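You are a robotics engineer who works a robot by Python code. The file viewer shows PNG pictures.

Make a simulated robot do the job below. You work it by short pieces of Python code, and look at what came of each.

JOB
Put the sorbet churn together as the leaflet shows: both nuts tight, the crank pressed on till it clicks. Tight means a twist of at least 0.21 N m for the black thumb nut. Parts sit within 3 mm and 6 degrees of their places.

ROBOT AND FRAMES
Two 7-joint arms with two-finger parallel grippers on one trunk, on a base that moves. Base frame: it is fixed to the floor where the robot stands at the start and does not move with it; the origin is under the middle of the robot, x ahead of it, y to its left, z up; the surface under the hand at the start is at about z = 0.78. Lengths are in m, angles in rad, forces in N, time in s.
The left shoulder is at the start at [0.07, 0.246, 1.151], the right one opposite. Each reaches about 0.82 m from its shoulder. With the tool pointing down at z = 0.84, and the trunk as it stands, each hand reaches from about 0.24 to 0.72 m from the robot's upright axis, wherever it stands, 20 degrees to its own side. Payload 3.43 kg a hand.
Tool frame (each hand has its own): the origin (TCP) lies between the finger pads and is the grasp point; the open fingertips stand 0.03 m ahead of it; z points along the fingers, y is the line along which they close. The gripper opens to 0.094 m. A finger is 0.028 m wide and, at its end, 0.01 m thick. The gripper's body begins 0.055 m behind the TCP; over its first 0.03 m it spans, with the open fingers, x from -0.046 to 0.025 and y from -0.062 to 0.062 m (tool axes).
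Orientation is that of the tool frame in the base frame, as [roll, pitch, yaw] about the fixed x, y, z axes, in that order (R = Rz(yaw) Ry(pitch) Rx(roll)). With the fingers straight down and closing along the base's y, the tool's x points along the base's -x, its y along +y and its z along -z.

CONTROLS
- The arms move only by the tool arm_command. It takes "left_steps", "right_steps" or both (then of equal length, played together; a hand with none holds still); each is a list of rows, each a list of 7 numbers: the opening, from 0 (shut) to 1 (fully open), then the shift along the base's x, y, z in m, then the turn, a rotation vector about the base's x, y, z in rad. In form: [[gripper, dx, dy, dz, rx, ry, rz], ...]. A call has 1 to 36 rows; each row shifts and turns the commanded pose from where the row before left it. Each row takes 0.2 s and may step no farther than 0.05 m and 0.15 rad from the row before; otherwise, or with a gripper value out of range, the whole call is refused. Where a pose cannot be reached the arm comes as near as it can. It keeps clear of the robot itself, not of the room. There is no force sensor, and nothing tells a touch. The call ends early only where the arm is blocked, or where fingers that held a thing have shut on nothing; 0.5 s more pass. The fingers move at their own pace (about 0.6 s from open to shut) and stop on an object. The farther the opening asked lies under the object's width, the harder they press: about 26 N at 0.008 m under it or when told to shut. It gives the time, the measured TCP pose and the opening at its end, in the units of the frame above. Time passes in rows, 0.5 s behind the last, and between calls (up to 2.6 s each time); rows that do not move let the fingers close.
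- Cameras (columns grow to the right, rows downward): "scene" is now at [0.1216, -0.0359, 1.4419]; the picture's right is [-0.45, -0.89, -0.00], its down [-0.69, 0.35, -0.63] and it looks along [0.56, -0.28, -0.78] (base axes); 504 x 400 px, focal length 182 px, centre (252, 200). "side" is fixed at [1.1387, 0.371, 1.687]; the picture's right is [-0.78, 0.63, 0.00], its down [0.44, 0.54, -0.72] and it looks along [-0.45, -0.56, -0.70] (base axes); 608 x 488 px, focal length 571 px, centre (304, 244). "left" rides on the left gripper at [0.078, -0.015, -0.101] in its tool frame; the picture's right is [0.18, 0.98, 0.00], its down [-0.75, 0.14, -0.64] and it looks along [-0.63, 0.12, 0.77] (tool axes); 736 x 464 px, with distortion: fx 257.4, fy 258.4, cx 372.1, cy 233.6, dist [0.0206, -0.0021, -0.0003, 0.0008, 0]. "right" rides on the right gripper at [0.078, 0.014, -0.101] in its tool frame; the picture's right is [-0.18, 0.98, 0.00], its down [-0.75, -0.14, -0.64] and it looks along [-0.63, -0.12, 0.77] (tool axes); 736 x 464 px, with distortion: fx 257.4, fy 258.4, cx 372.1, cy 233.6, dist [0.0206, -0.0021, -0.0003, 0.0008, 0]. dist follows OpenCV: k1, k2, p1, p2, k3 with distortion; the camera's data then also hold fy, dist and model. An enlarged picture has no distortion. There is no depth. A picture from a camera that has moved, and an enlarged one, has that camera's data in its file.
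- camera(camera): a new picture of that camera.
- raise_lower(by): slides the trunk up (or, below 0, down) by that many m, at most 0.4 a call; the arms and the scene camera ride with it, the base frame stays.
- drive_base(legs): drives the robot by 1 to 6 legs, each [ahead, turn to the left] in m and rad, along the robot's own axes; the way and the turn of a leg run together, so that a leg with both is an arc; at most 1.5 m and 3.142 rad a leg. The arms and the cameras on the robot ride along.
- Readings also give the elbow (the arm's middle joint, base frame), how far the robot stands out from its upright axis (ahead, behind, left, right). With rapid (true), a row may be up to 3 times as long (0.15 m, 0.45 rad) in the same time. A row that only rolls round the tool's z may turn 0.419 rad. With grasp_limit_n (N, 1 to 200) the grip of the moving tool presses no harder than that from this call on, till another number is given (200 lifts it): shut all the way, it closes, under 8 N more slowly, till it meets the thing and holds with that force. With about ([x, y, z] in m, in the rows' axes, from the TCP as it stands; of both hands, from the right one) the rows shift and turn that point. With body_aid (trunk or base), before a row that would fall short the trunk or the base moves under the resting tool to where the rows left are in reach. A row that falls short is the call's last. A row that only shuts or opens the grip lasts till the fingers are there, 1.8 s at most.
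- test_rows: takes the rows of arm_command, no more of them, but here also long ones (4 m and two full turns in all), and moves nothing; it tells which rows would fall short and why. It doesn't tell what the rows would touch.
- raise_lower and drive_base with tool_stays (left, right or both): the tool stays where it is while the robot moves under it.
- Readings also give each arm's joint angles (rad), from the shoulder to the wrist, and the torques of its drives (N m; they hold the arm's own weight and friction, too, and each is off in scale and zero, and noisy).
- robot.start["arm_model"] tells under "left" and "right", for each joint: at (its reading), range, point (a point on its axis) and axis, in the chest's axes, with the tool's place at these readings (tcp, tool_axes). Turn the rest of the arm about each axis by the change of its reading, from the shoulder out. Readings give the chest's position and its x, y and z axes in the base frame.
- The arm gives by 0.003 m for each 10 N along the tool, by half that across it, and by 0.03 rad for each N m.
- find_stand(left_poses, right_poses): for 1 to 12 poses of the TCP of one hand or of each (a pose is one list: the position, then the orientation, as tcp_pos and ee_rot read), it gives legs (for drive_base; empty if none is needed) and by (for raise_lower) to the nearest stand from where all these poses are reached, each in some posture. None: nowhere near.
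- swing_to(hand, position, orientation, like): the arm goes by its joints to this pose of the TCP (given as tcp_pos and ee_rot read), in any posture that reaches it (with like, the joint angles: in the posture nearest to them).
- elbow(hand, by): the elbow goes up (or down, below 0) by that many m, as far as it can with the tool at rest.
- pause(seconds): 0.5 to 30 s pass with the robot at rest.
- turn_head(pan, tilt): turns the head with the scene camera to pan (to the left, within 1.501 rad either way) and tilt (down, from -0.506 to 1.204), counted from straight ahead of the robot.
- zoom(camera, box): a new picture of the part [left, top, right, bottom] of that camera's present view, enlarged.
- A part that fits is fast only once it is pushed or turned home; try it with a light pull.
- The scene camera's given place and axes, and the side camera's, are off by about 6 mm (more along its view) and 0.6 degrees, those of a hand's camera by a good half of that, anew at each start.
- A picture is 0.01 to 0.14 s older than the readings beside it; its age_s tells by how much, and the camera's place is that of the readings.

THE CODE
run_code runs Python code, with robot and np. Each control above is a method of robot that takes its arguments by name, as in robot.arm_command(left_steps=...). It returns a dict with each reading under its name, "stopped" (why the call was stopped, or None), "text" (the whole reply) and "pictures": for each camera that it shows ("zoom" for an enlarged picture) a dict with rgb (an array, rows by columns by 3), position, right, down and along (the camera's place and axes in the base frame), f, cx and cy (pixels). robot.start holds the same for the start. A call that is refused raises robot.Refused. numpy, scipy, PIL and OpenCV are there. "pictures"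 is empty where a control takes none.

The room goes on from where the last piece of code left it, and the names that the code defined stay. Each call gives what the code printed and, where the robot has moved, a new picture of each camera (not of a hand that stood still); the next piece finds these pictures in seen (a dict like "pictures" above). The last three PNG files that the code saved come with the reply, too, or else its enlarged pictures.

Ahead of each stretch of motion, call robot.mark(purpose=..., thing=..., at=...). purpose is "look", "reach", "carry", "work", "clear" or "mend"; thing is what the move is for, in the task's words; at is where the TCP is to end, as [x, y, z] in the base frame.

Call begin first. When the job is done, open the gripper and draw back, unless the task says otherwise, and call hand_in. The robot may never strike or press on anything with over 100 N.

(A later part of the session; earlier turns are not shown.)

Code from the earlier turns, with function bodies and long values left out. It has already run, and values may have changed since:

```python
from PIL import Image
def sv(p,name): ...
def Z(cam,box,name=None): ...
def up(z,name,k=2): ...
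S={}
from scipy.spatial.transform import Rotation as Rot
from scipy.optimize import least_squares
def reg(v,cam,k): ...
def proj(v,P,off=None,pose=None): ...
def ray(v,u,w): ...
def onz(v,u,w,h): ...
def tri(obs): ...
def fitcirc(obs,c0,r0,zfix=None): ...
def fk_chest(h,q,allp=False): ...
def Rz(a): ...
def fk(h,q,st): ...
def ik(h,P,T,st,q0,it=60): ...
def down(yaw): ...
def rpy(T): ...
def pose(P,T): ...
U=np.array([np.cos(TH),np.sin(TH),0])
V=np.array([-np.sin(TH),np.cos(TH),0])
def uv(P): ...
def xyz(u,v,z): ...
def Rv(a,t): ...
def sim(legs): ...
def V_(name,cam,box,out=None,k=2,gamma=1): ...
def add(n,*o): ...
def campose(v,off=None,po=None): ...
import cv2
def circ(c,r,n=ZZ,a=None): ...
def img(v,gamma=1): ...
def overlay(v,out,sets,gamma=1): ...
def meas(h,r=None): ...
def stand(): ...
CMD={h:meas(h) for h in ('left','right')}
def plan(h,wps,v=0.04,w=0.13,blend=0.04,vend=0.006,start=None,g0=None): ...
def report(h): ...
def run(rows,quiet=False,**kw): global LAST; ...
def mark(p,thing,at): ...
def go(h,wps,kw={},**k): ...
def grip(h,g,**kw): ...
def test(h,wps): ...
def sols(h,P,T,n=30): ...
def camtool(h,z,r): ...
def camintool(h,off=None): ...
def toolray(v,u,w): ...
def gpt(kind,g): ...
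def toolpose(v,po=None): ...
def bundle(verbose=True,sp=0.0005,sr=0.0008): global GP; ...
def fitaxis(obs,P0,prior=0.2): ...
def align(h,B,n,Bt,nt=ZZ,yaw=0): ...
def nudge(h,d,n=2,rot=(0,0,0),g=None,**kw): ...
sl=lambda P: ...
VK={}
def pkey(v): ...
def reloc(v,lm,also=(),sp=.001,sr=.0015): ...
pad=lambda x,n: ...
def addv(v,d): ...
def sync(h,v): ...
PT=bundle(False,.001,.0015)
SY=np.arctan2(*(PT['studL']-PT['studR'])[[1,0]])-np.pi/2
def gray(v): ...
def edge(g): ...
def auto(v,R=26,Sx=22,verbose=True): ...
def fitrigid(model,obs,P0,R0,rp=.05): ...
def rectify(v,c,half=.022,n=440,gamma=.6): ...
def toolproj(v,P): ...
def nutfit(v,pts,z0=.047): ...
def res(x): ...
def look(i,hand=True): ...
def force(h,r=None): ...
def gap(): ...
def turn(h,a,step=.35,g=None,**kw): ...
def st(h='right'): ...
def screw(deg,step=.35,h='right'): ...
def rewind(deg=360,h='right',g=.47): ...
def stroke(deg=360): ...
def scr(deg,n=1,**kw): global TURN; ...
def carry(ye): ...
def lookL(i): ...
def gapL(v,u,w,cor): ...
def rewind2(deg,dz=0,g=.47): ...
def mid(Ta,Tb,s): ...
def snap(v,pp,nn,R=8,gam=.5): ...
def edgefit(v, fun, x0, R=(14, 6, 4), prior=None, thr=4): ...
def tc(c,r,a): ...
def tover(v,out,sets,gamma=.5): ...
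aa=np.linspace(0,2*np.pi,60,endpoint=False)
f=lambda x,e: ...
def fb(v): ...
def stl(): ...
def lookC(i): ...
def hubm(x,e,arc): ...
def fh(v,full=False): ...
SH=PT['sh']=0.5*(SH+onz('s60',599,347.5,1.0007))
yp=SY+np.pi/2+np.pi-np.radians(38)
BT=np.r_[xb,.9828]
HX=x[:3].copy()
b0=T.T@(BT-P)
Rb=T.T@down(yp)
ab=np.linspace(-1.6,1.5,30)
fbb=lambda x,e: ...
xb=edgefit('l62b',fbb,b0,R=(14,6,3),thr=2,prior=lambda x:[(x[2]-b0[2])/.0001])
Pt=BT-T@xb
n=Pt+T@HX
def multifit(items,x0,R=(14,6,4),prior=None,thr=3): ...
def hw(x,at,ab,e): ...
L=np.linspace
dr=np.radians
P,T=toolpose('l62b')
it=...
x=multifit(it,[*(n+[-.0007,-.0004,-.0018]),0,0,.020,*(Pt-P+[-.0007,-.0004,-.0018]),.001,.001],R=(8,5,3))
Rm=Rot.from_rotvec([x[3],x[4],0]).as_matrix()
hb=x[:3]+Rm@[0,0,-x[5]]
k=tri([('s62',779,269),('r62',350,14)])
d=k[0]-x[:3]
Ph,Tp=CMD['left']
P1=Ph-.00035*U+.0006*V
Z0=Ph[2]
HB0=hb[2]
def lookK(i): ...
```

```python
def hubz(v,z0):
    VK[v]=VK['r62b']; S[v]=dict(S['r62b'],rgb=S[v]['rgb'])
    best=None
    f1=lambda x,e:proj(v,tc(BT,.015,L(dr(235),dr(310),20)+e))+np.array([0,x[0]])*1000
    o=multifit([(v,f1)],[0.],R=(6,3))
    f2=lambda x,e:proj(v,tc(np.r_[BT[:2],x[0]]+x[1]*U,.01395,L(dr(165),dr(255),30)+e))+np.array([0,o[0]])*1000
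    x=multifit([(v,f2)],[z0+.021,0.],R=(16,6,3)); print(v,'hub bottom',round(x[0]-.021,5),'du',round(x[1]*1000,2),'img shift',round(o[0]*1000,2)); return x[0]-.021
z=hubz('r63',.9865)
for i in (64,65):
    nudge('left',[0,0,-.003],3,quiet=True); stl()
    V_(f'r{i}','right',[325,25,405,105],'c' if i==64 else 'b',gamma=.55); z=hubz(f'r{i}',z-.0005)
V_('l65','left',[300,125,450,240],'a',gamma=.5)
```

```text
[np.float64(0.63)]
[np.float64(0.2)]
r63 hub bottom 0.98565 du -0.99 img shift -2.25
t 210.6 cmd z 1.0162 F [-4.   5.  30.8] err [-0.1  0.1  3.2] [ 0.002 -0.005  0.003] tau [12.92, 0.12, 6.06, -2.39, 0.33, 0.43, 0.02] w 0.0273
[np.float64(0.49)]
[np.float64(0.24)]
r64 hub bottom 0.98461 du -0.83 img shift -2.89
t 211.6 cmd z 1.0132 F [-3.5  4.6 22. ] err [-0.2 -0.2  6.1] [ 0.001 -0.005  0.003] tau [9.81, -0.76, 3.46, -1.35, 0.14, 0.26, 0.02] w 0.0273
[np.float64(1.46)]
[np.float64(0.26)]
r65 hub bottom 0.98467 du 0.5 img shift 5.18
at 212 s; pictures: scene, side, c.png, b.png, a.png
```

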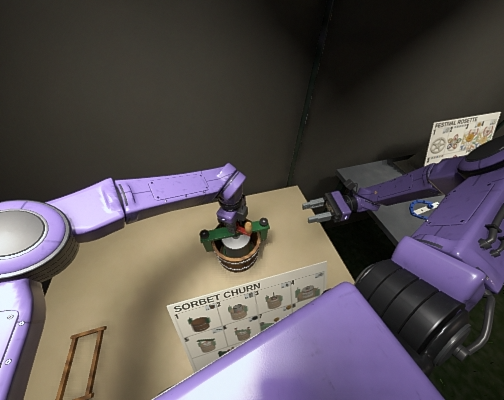

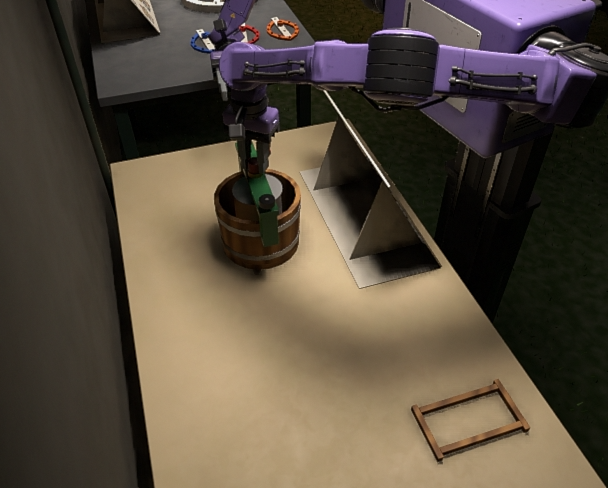

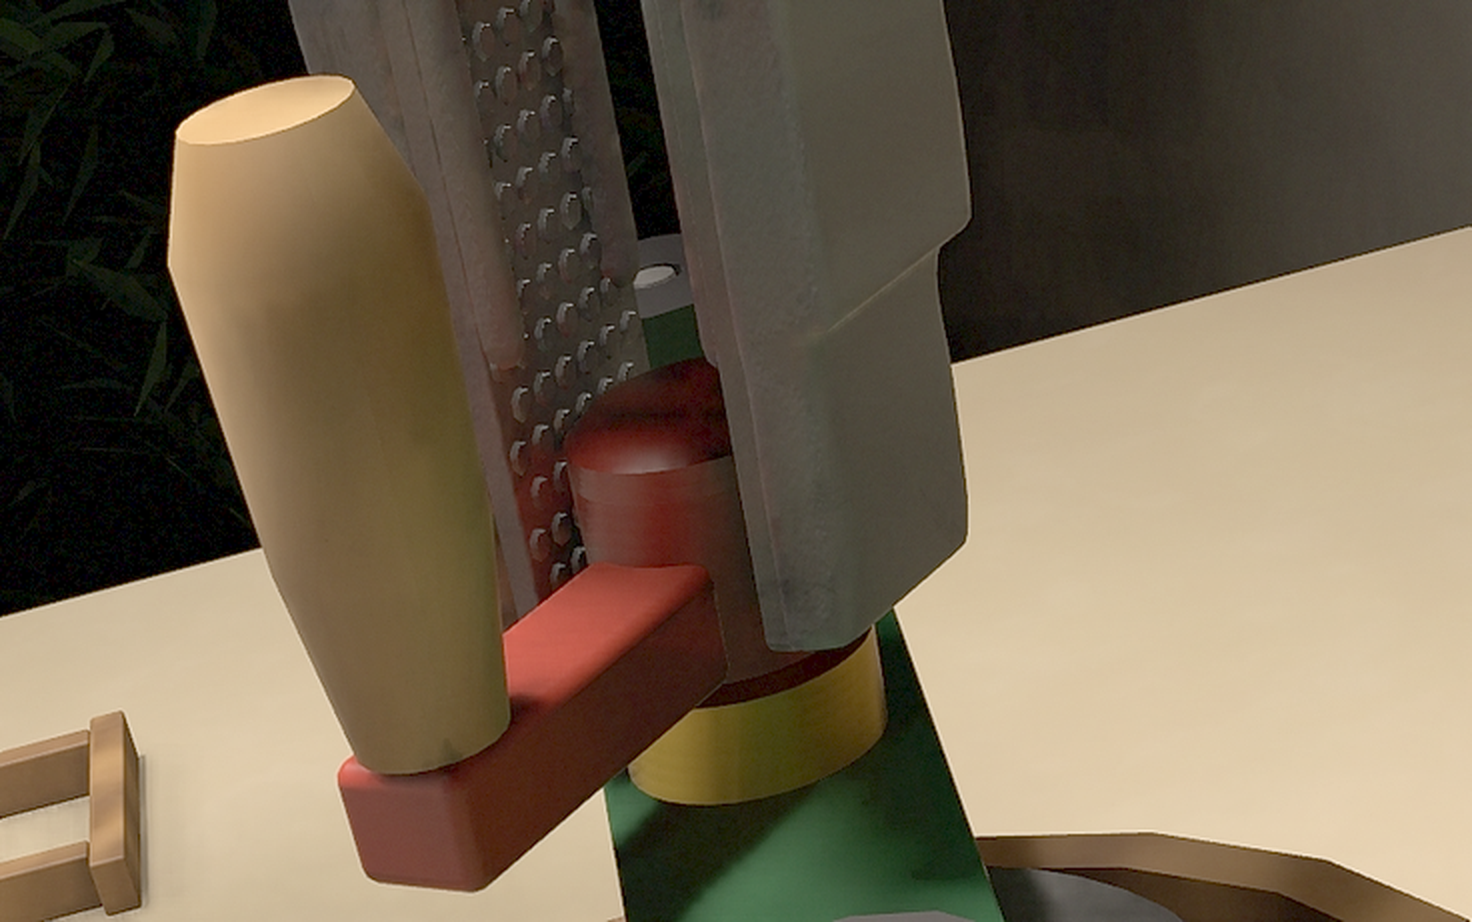

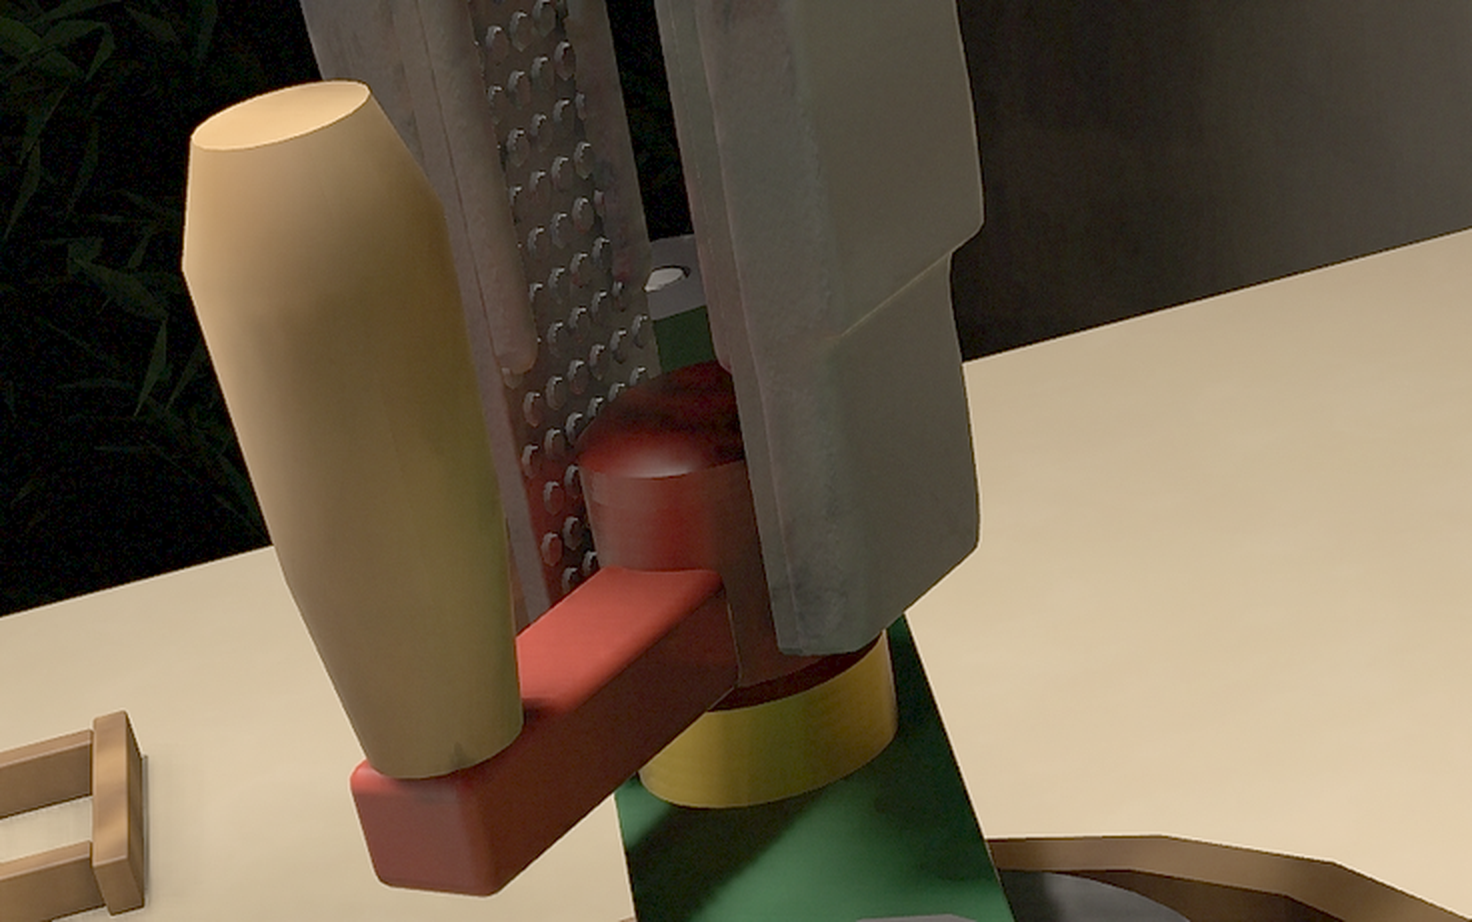

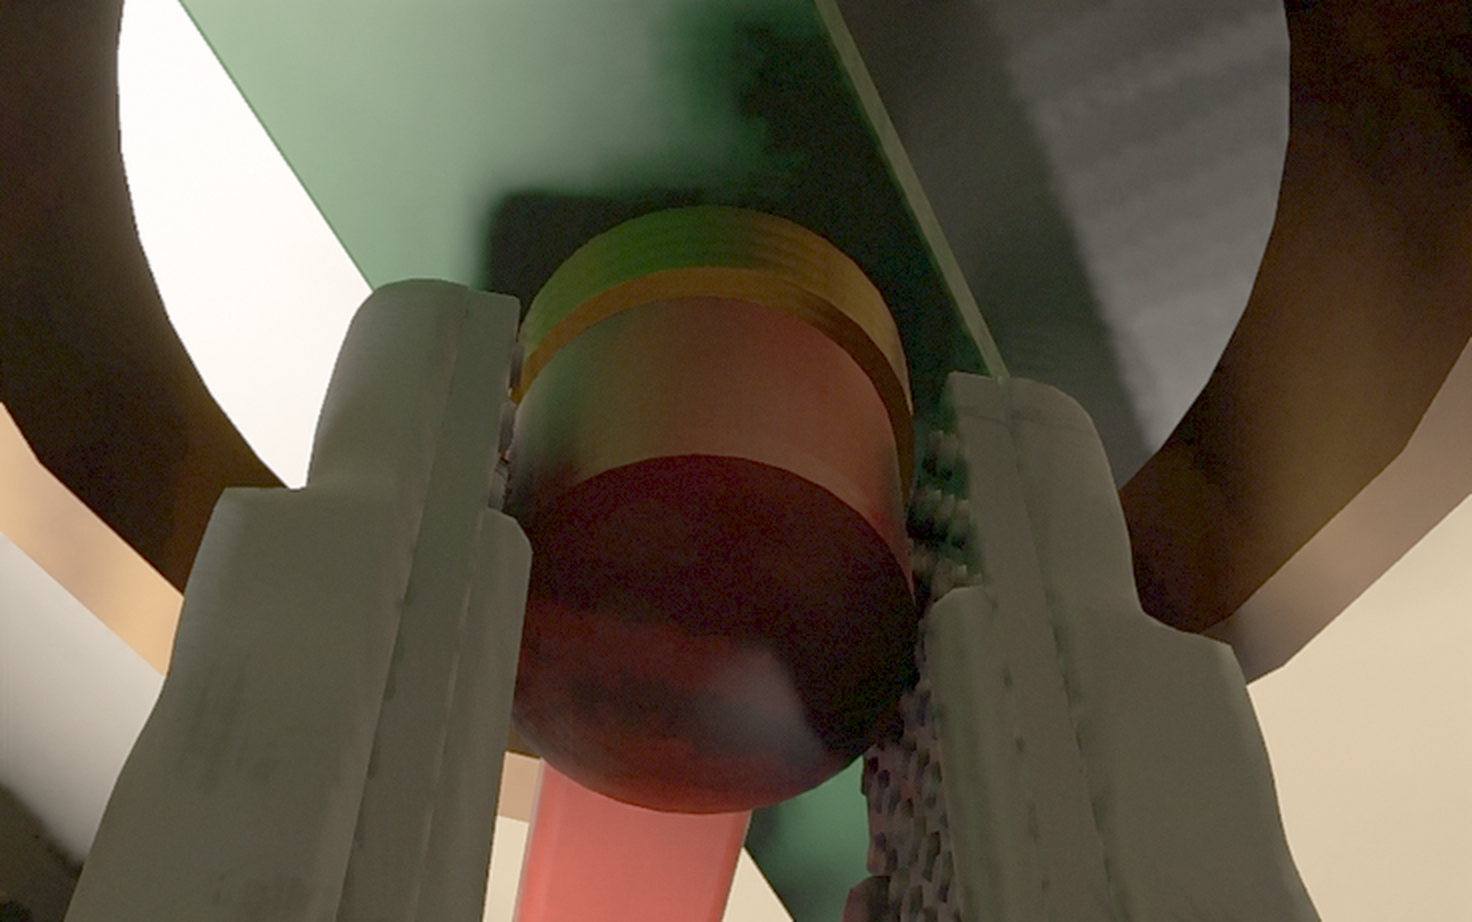

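```python
print(list(S.keys()))
print({k:np.round(v,4).tolist() for k,v in PT.items()})
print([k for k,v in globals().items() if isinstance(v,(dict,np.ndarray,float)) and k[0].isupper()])
```

```text
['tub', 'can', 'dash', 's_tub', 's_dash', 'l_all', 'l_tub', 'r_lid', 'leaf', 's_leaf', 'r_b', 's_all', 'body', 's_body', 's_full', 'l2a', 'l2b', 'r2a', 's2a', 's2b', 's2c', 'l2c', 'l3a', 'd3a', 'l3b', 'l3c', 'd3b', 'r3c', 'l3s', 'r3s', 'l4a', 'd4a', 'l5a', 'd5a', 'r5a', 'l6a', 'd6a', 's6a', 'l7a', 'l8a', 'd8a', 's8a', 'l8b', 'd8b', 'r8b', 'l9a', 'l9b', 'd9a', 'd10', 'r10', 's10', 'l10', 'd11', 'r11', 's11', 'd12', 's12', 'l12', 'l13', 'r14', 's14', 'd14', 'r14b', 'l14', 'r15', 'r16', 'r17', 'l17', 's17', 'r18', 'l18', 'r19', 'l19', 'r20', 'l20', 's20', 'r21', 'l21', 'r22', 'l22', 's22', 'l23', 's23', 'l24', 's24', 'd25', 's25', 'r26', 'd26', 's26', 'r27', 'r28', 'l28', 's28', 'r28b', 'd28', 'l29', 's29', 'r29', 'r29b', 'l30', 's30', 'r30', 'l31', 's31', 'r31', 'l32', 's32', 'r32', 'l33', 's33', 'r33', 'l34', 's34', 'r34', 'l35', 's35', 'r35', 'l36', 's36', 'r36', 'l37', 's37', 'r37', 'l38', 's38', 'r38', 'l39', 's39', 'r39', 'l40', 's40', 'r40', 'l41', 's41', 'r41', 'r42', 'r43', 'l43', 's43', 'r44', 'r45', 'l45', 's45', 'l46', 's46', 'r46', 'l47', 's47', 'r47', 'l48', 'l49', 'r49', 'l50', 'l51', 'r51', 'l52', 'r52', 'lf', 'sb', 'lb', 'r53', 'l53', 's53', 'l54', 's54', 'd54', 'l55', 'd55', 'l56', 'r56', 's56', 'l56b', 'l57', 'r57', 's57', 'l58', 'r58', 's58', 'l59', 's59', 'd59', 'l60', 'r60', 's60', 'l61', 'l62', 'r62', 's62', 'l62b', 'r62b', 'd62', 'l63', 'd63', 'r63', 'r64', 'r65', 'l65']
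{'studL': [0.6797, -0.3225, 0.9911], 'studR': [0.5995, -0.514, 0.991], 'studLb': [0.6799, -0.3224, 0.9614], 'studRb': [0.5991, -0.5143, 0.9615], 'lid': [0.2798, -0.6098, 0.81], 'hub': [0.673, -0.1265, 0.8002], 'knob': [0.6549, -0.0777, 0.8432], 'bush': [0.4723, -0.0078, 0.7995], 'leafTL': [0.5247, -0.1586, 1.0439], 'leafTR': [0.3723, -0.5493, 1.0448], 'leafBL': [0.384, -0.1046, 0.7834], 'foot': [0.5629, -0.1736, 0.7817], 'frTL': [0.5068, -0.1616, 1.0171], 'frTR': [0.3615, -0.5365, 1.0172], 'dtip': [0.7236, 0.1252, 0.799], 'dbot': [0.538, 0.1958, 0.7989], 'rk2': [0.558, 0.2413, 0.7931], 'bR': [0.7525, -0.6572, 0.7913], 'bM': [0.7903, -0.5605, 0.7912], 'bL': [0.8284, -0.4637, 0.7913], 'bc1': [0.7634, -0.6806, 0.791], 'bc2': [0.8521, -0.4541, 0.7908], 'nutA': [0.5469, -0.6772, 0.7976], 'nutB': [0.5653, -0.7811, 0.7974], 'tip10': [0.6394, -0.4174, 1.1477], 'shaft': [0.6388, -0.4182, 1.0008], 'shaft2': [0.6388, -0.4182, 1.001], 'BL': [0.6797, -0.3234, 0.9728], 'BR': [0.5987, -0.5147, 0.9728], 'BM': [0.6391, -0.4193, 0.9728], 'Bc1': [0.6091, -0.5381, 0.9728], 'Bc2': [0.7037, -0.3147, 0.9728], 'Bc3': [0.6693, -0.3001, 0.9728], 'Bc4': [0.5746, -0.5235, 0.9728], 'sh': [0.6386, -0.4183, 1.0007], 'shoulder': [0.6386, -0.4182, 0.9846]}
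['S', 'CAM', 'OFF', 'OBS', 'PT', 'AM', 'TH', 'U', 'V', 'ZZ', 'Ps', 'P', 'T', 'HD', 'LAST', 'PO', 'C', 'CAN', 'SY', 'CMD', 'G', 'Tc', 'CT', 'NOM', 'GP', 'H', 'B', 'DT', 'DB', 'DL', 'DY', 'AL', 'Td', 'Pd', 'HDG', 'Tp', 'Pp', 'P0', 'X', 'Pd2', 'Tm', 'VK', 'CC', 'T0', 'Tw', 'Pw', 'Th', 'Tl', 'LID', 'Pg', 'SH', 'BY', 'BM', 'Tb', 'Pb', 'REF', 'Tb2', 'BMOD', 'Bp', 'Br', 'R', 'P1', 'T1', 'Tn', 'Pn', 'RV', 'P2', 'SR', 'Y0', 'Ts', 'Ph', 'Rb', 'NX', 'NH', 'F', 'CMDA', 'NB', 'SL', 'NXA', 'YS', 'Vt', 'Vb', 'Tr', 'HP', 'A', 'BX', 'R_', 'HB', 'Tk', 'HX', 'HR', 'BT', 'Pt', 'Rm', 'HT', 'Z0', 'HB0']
at 212 s; pictures: none, as the robot has not moved
```

```python
def sheet(names,out,gam=.6):
    ims=[cv2.resize(img(n,gam),(740,500),interpolation=cv2.INTER_AREA) for n in names]
    Image.fromarray(np.vstack([np.hstack(ims[:2]),np.hstack(ims[2:])])).save(out+'.png')
sheet(['dash','d8a','d10','r10'],'a'); sheet(['can','l3a','d11','l12'],'b')
```

```text
at 212 s; pictures: a.png, b.png
```

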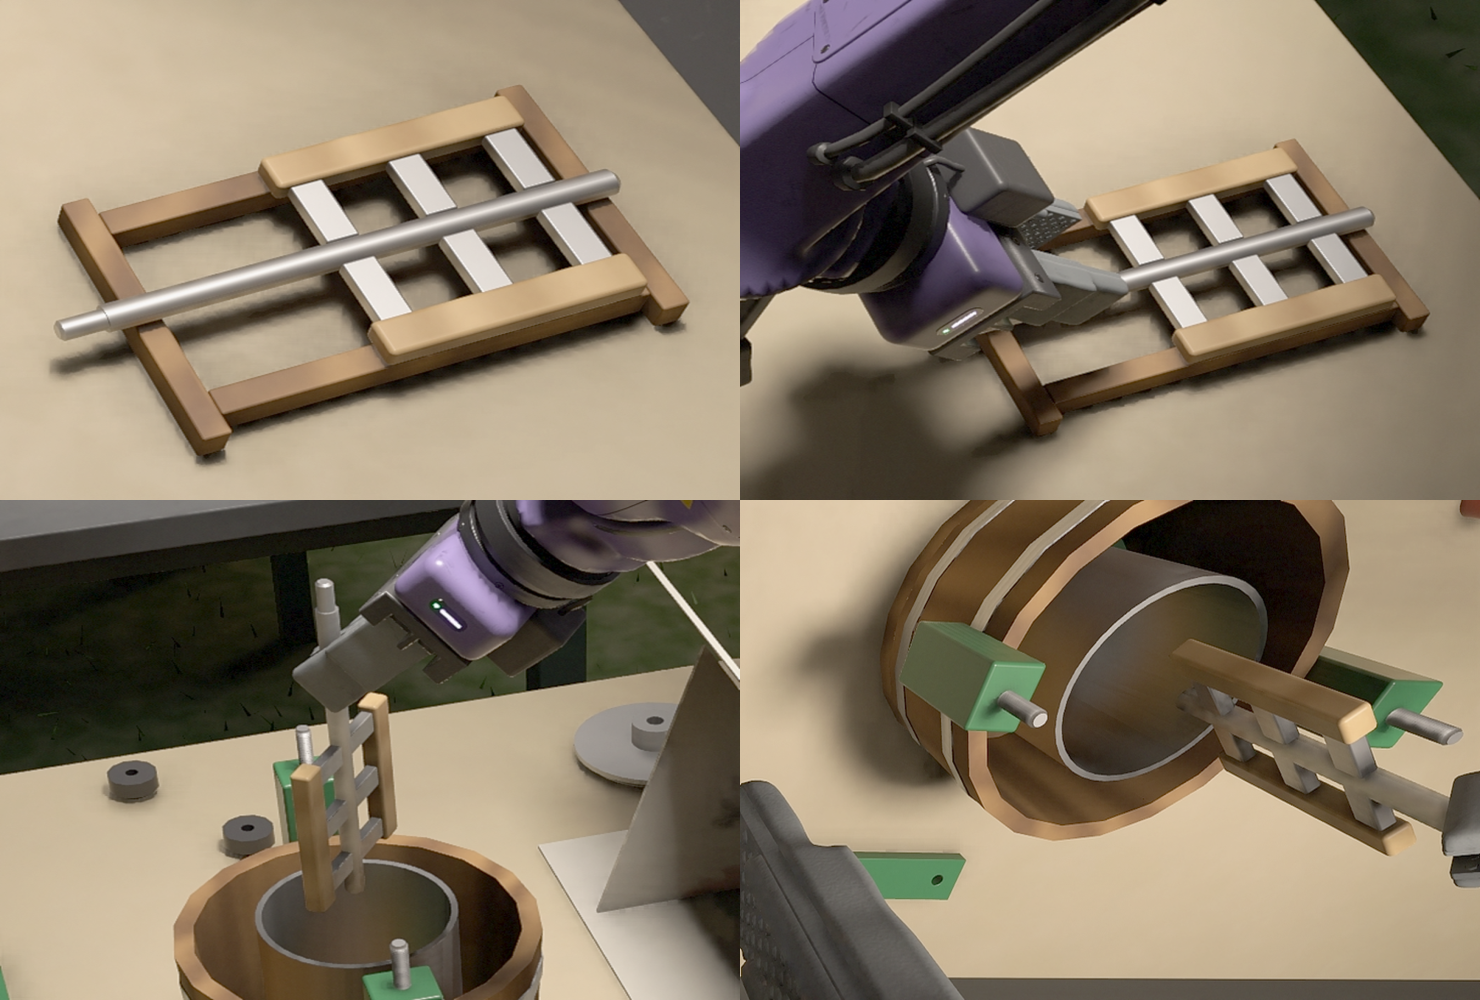

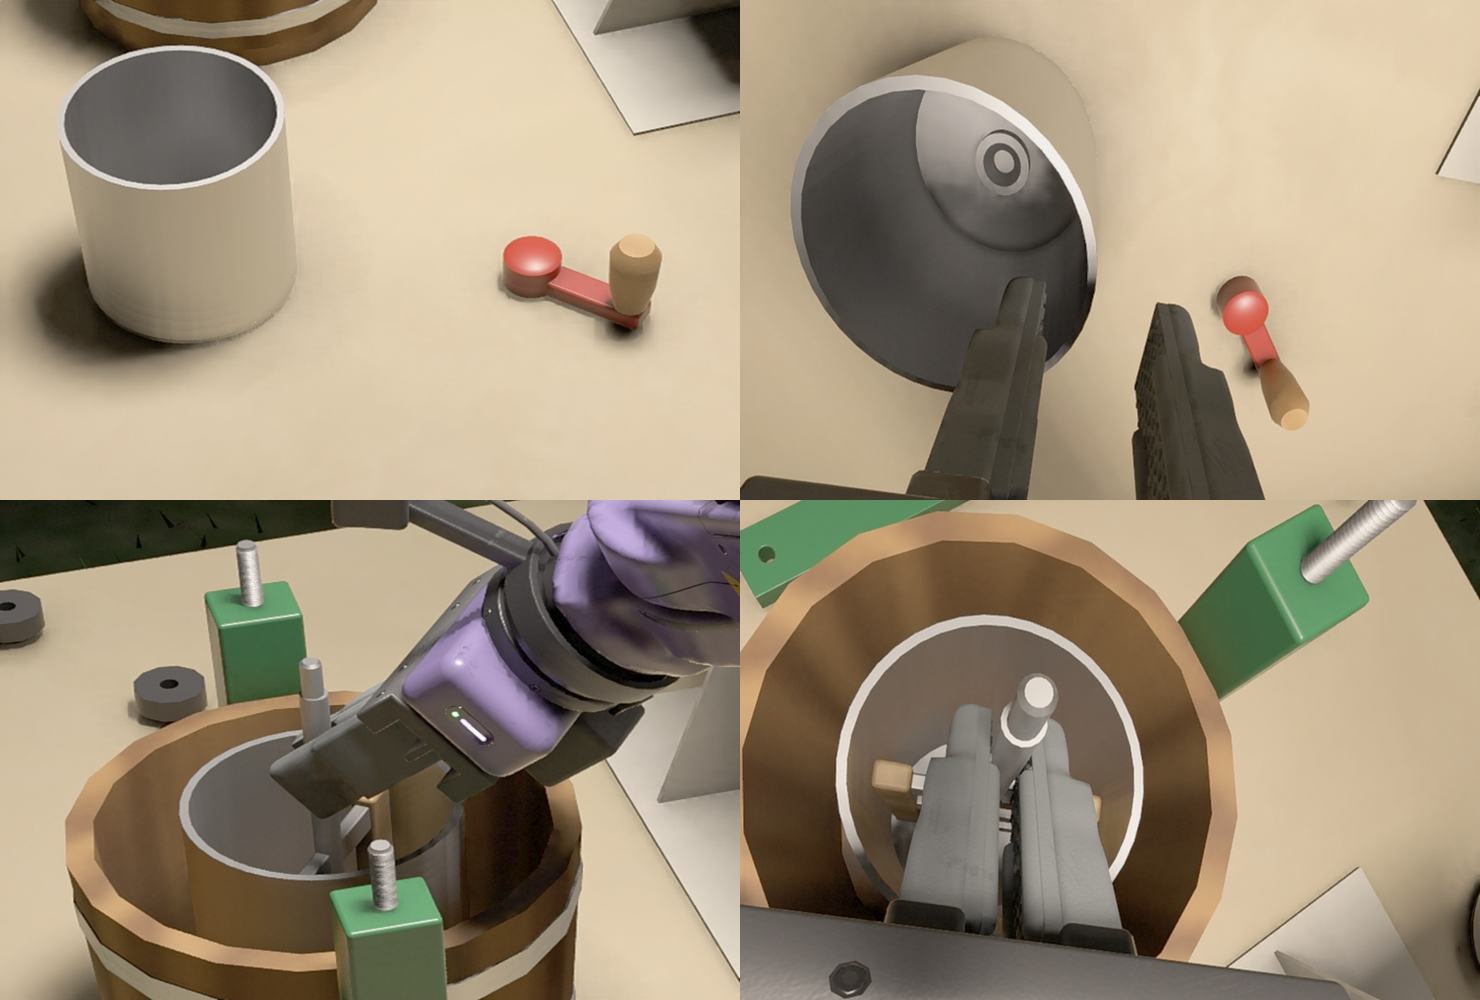

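```python
P,T=CMD['left']; mark('work','crank',np.r_[P[:2],1.0237])
go('left',[(np.r_[P[:2],1.0237],None,None)],v=.004,vend=.002,kw={'quiet':True}); stl()
V_('r66','right',[325,25,405,105],'b',gamma=.45); z=hubz('r66',.989)
V_('l66','left',[300,125,450,240],'a',gamma=.5)
acc=np.mean([Z('right',[345,62,385,94])['rgb'].astype(float) for i in range(4)],0)
Image.fromarray((255*(acc/255)**.4).astype(np.uint8)).resize((1472,928),Image.LANCZOS).save('c.png')
```

```text
t 213.0 cmd z 1.0237 F [-4.1  6.9 41.1] err [-0.3 -0.  -0.3] [0.003 0.005 0.002] tau [16.82, 1.67, 8.3, -3.88, 0.25, 0.49, 0.01] w 0.0273
[np.float64(1.37)]
[np.float64(0.29)]
r66 hub bottom 0.9887 du -1.28 img shift -4.42
at 213 s; pictures: scene, left, side, b.png, a.png, c.png
```

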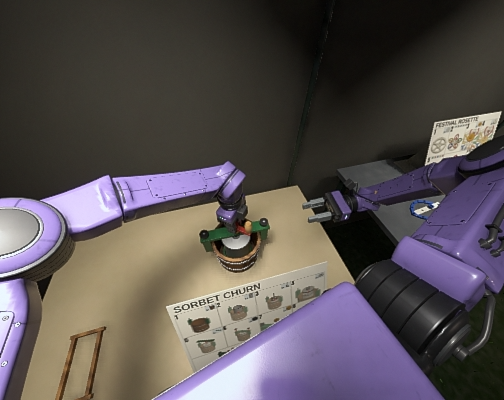

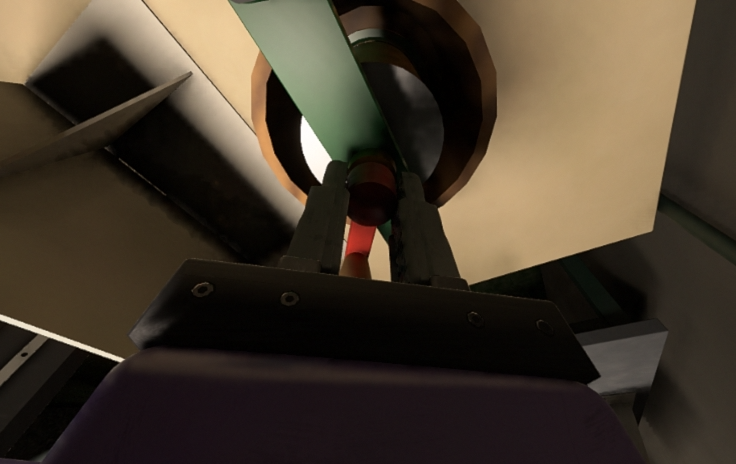

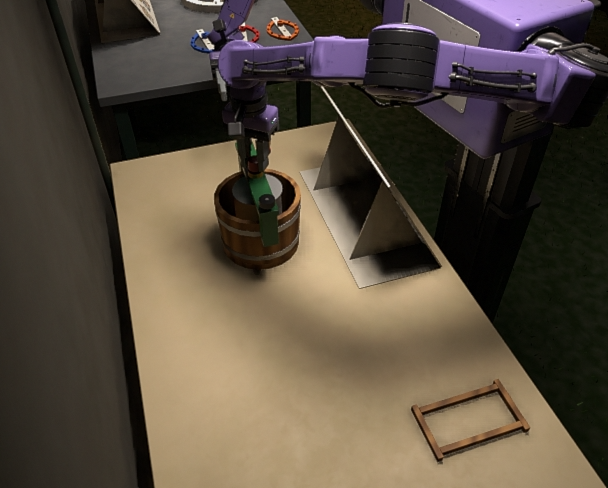

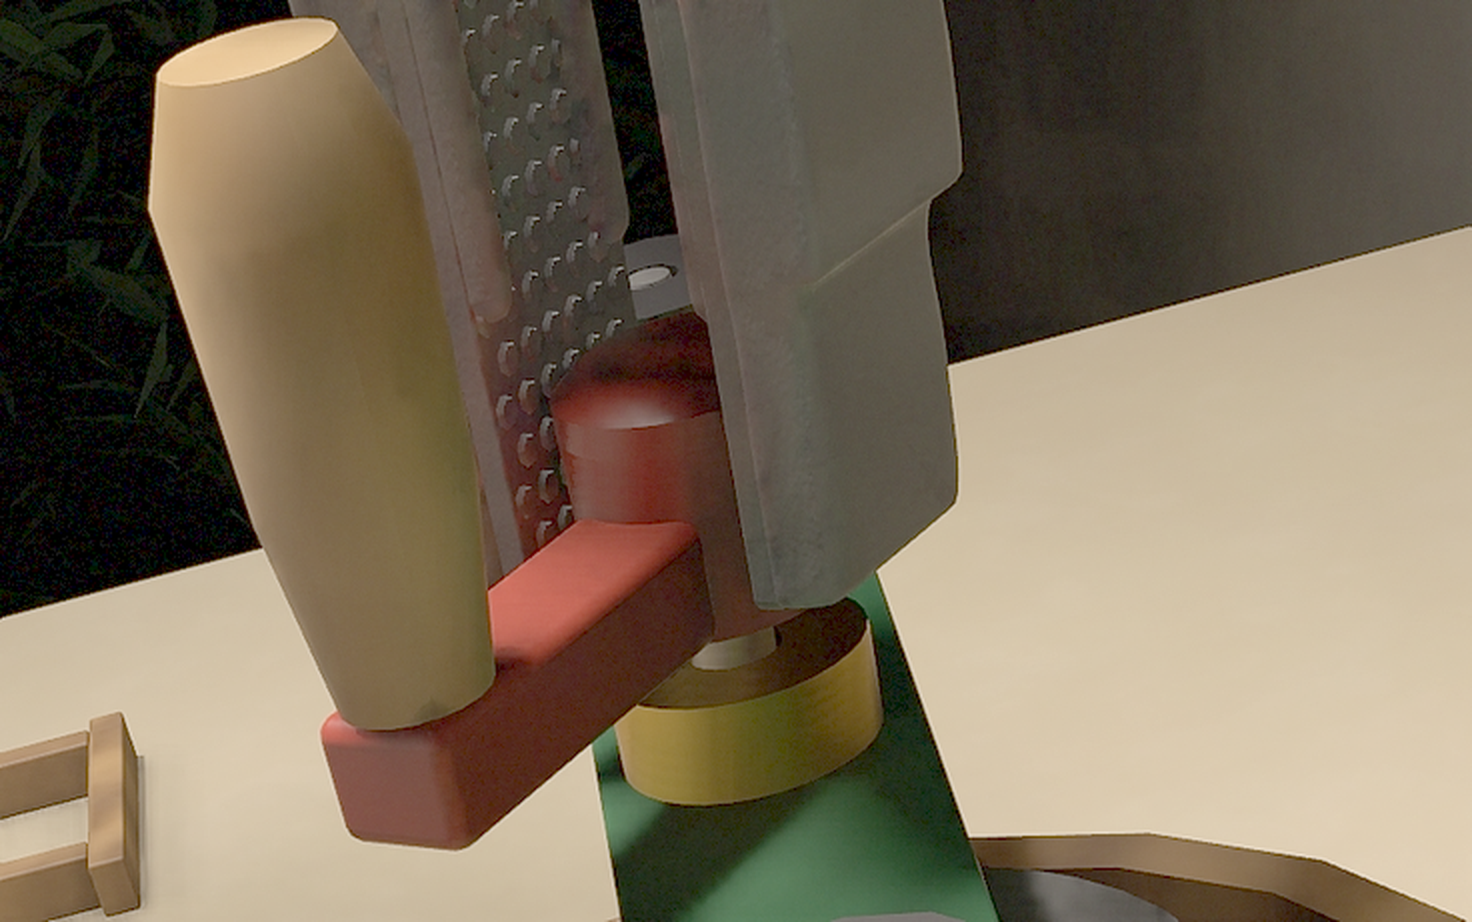

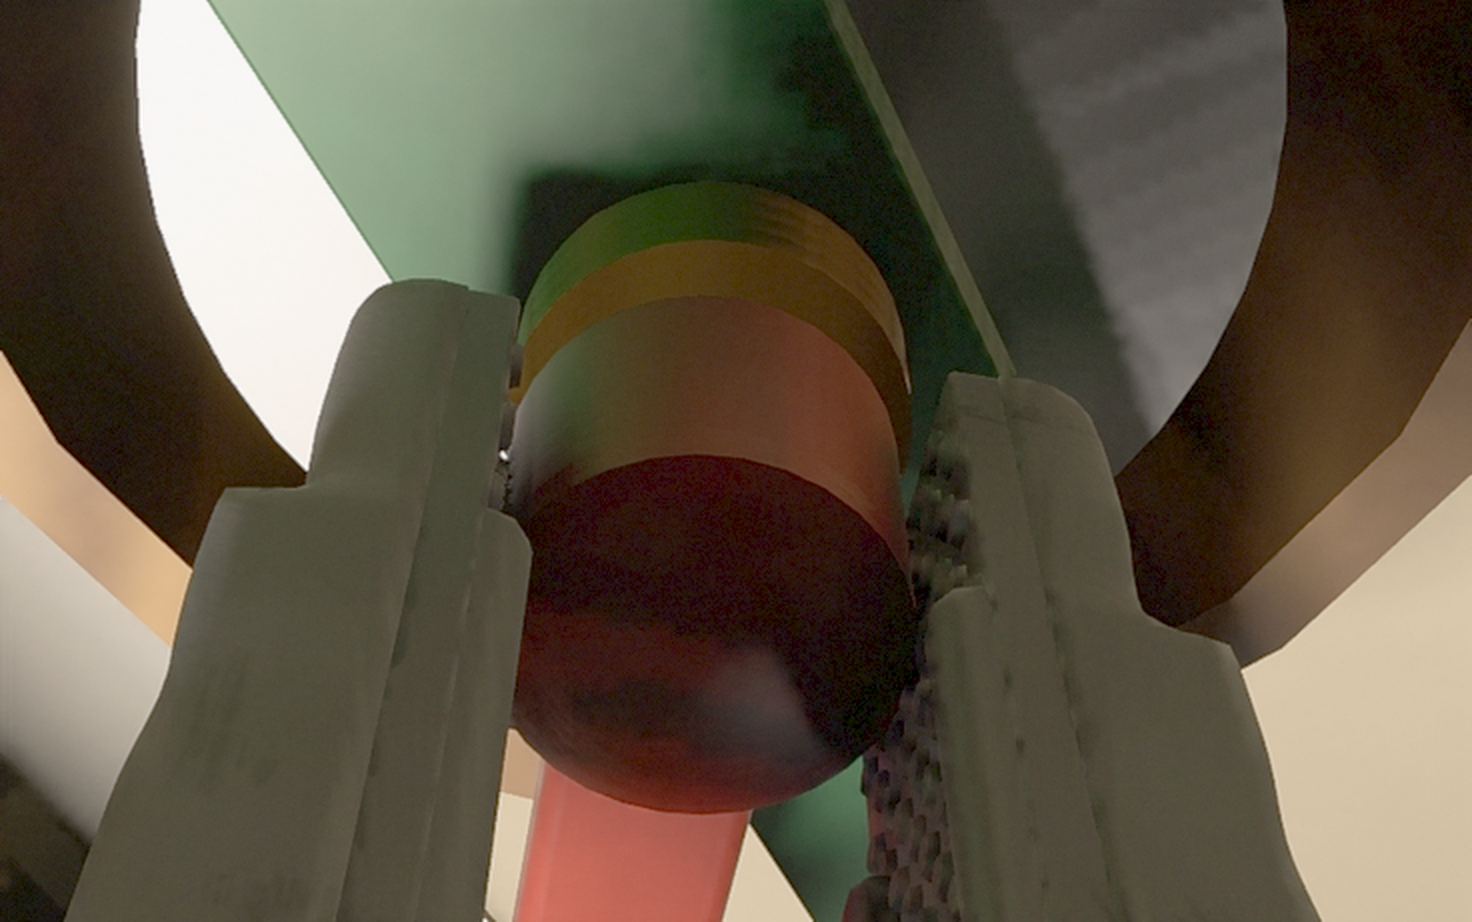

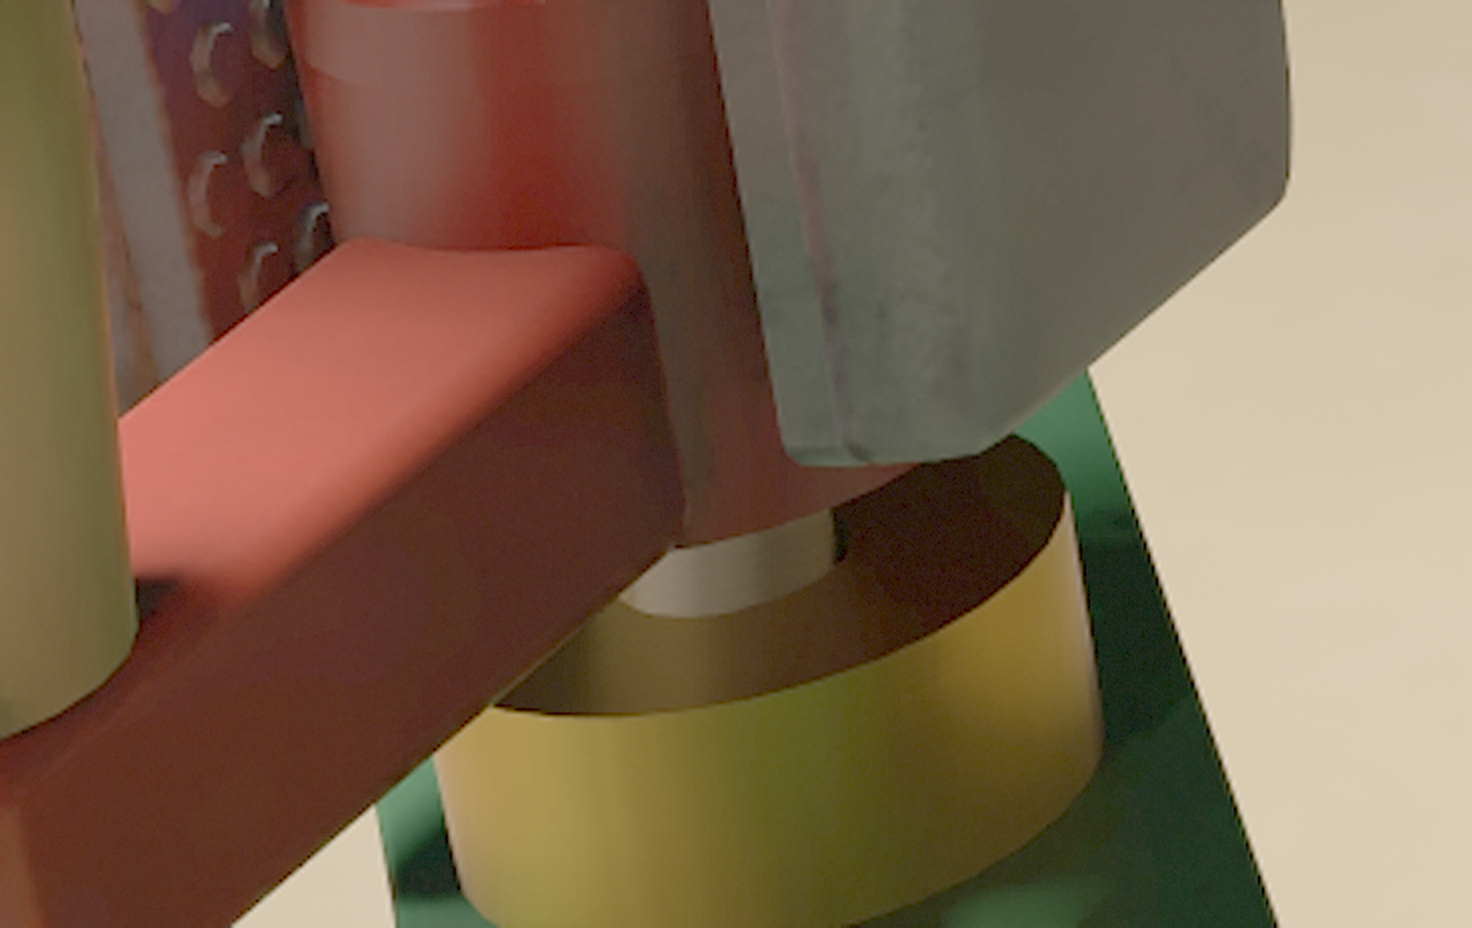

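```python
P,T=CMD['left']; c=P+T@(HX+[0,0,.015]); ang=SY+1.5*np.pi-np.radians(208.5); print(np.degrees(ang))
def about(a,z): 
    p=c+Rz(a)@(P-c)+.0004*U*min(1,a/ang*2); p[2]=z; return (p,Rz(a)@T,None)
w=[about(ang*.5,1.021),about(ang,1.0182)]
mark('work','crank',w[-1][0])
go('left',w,w=.12,kw={'quiet':True}); stl()
V_('r67','right',[305,25,435,130],'b',gamma=.55)
V_('s67','scene',[192,200,282,275],'a',2.5,gamma=.7)
V_('d67','side',[215,125,295,215],'c',2,gamma=.6)
```

```text
38.7781691227752
t 215.1 cmd z 1.0182 F [-3.8  9.8 36.9] err [-0.6 -0.6  1.3] [ 0.001  0.    -0.004] tau [15.05, 2.05, 6.32, -3.08, -0.21, 0.11, 0.11] w 0.0273
at 215 s; pictures: scene, left, side, b.png, a.png, c.png
```

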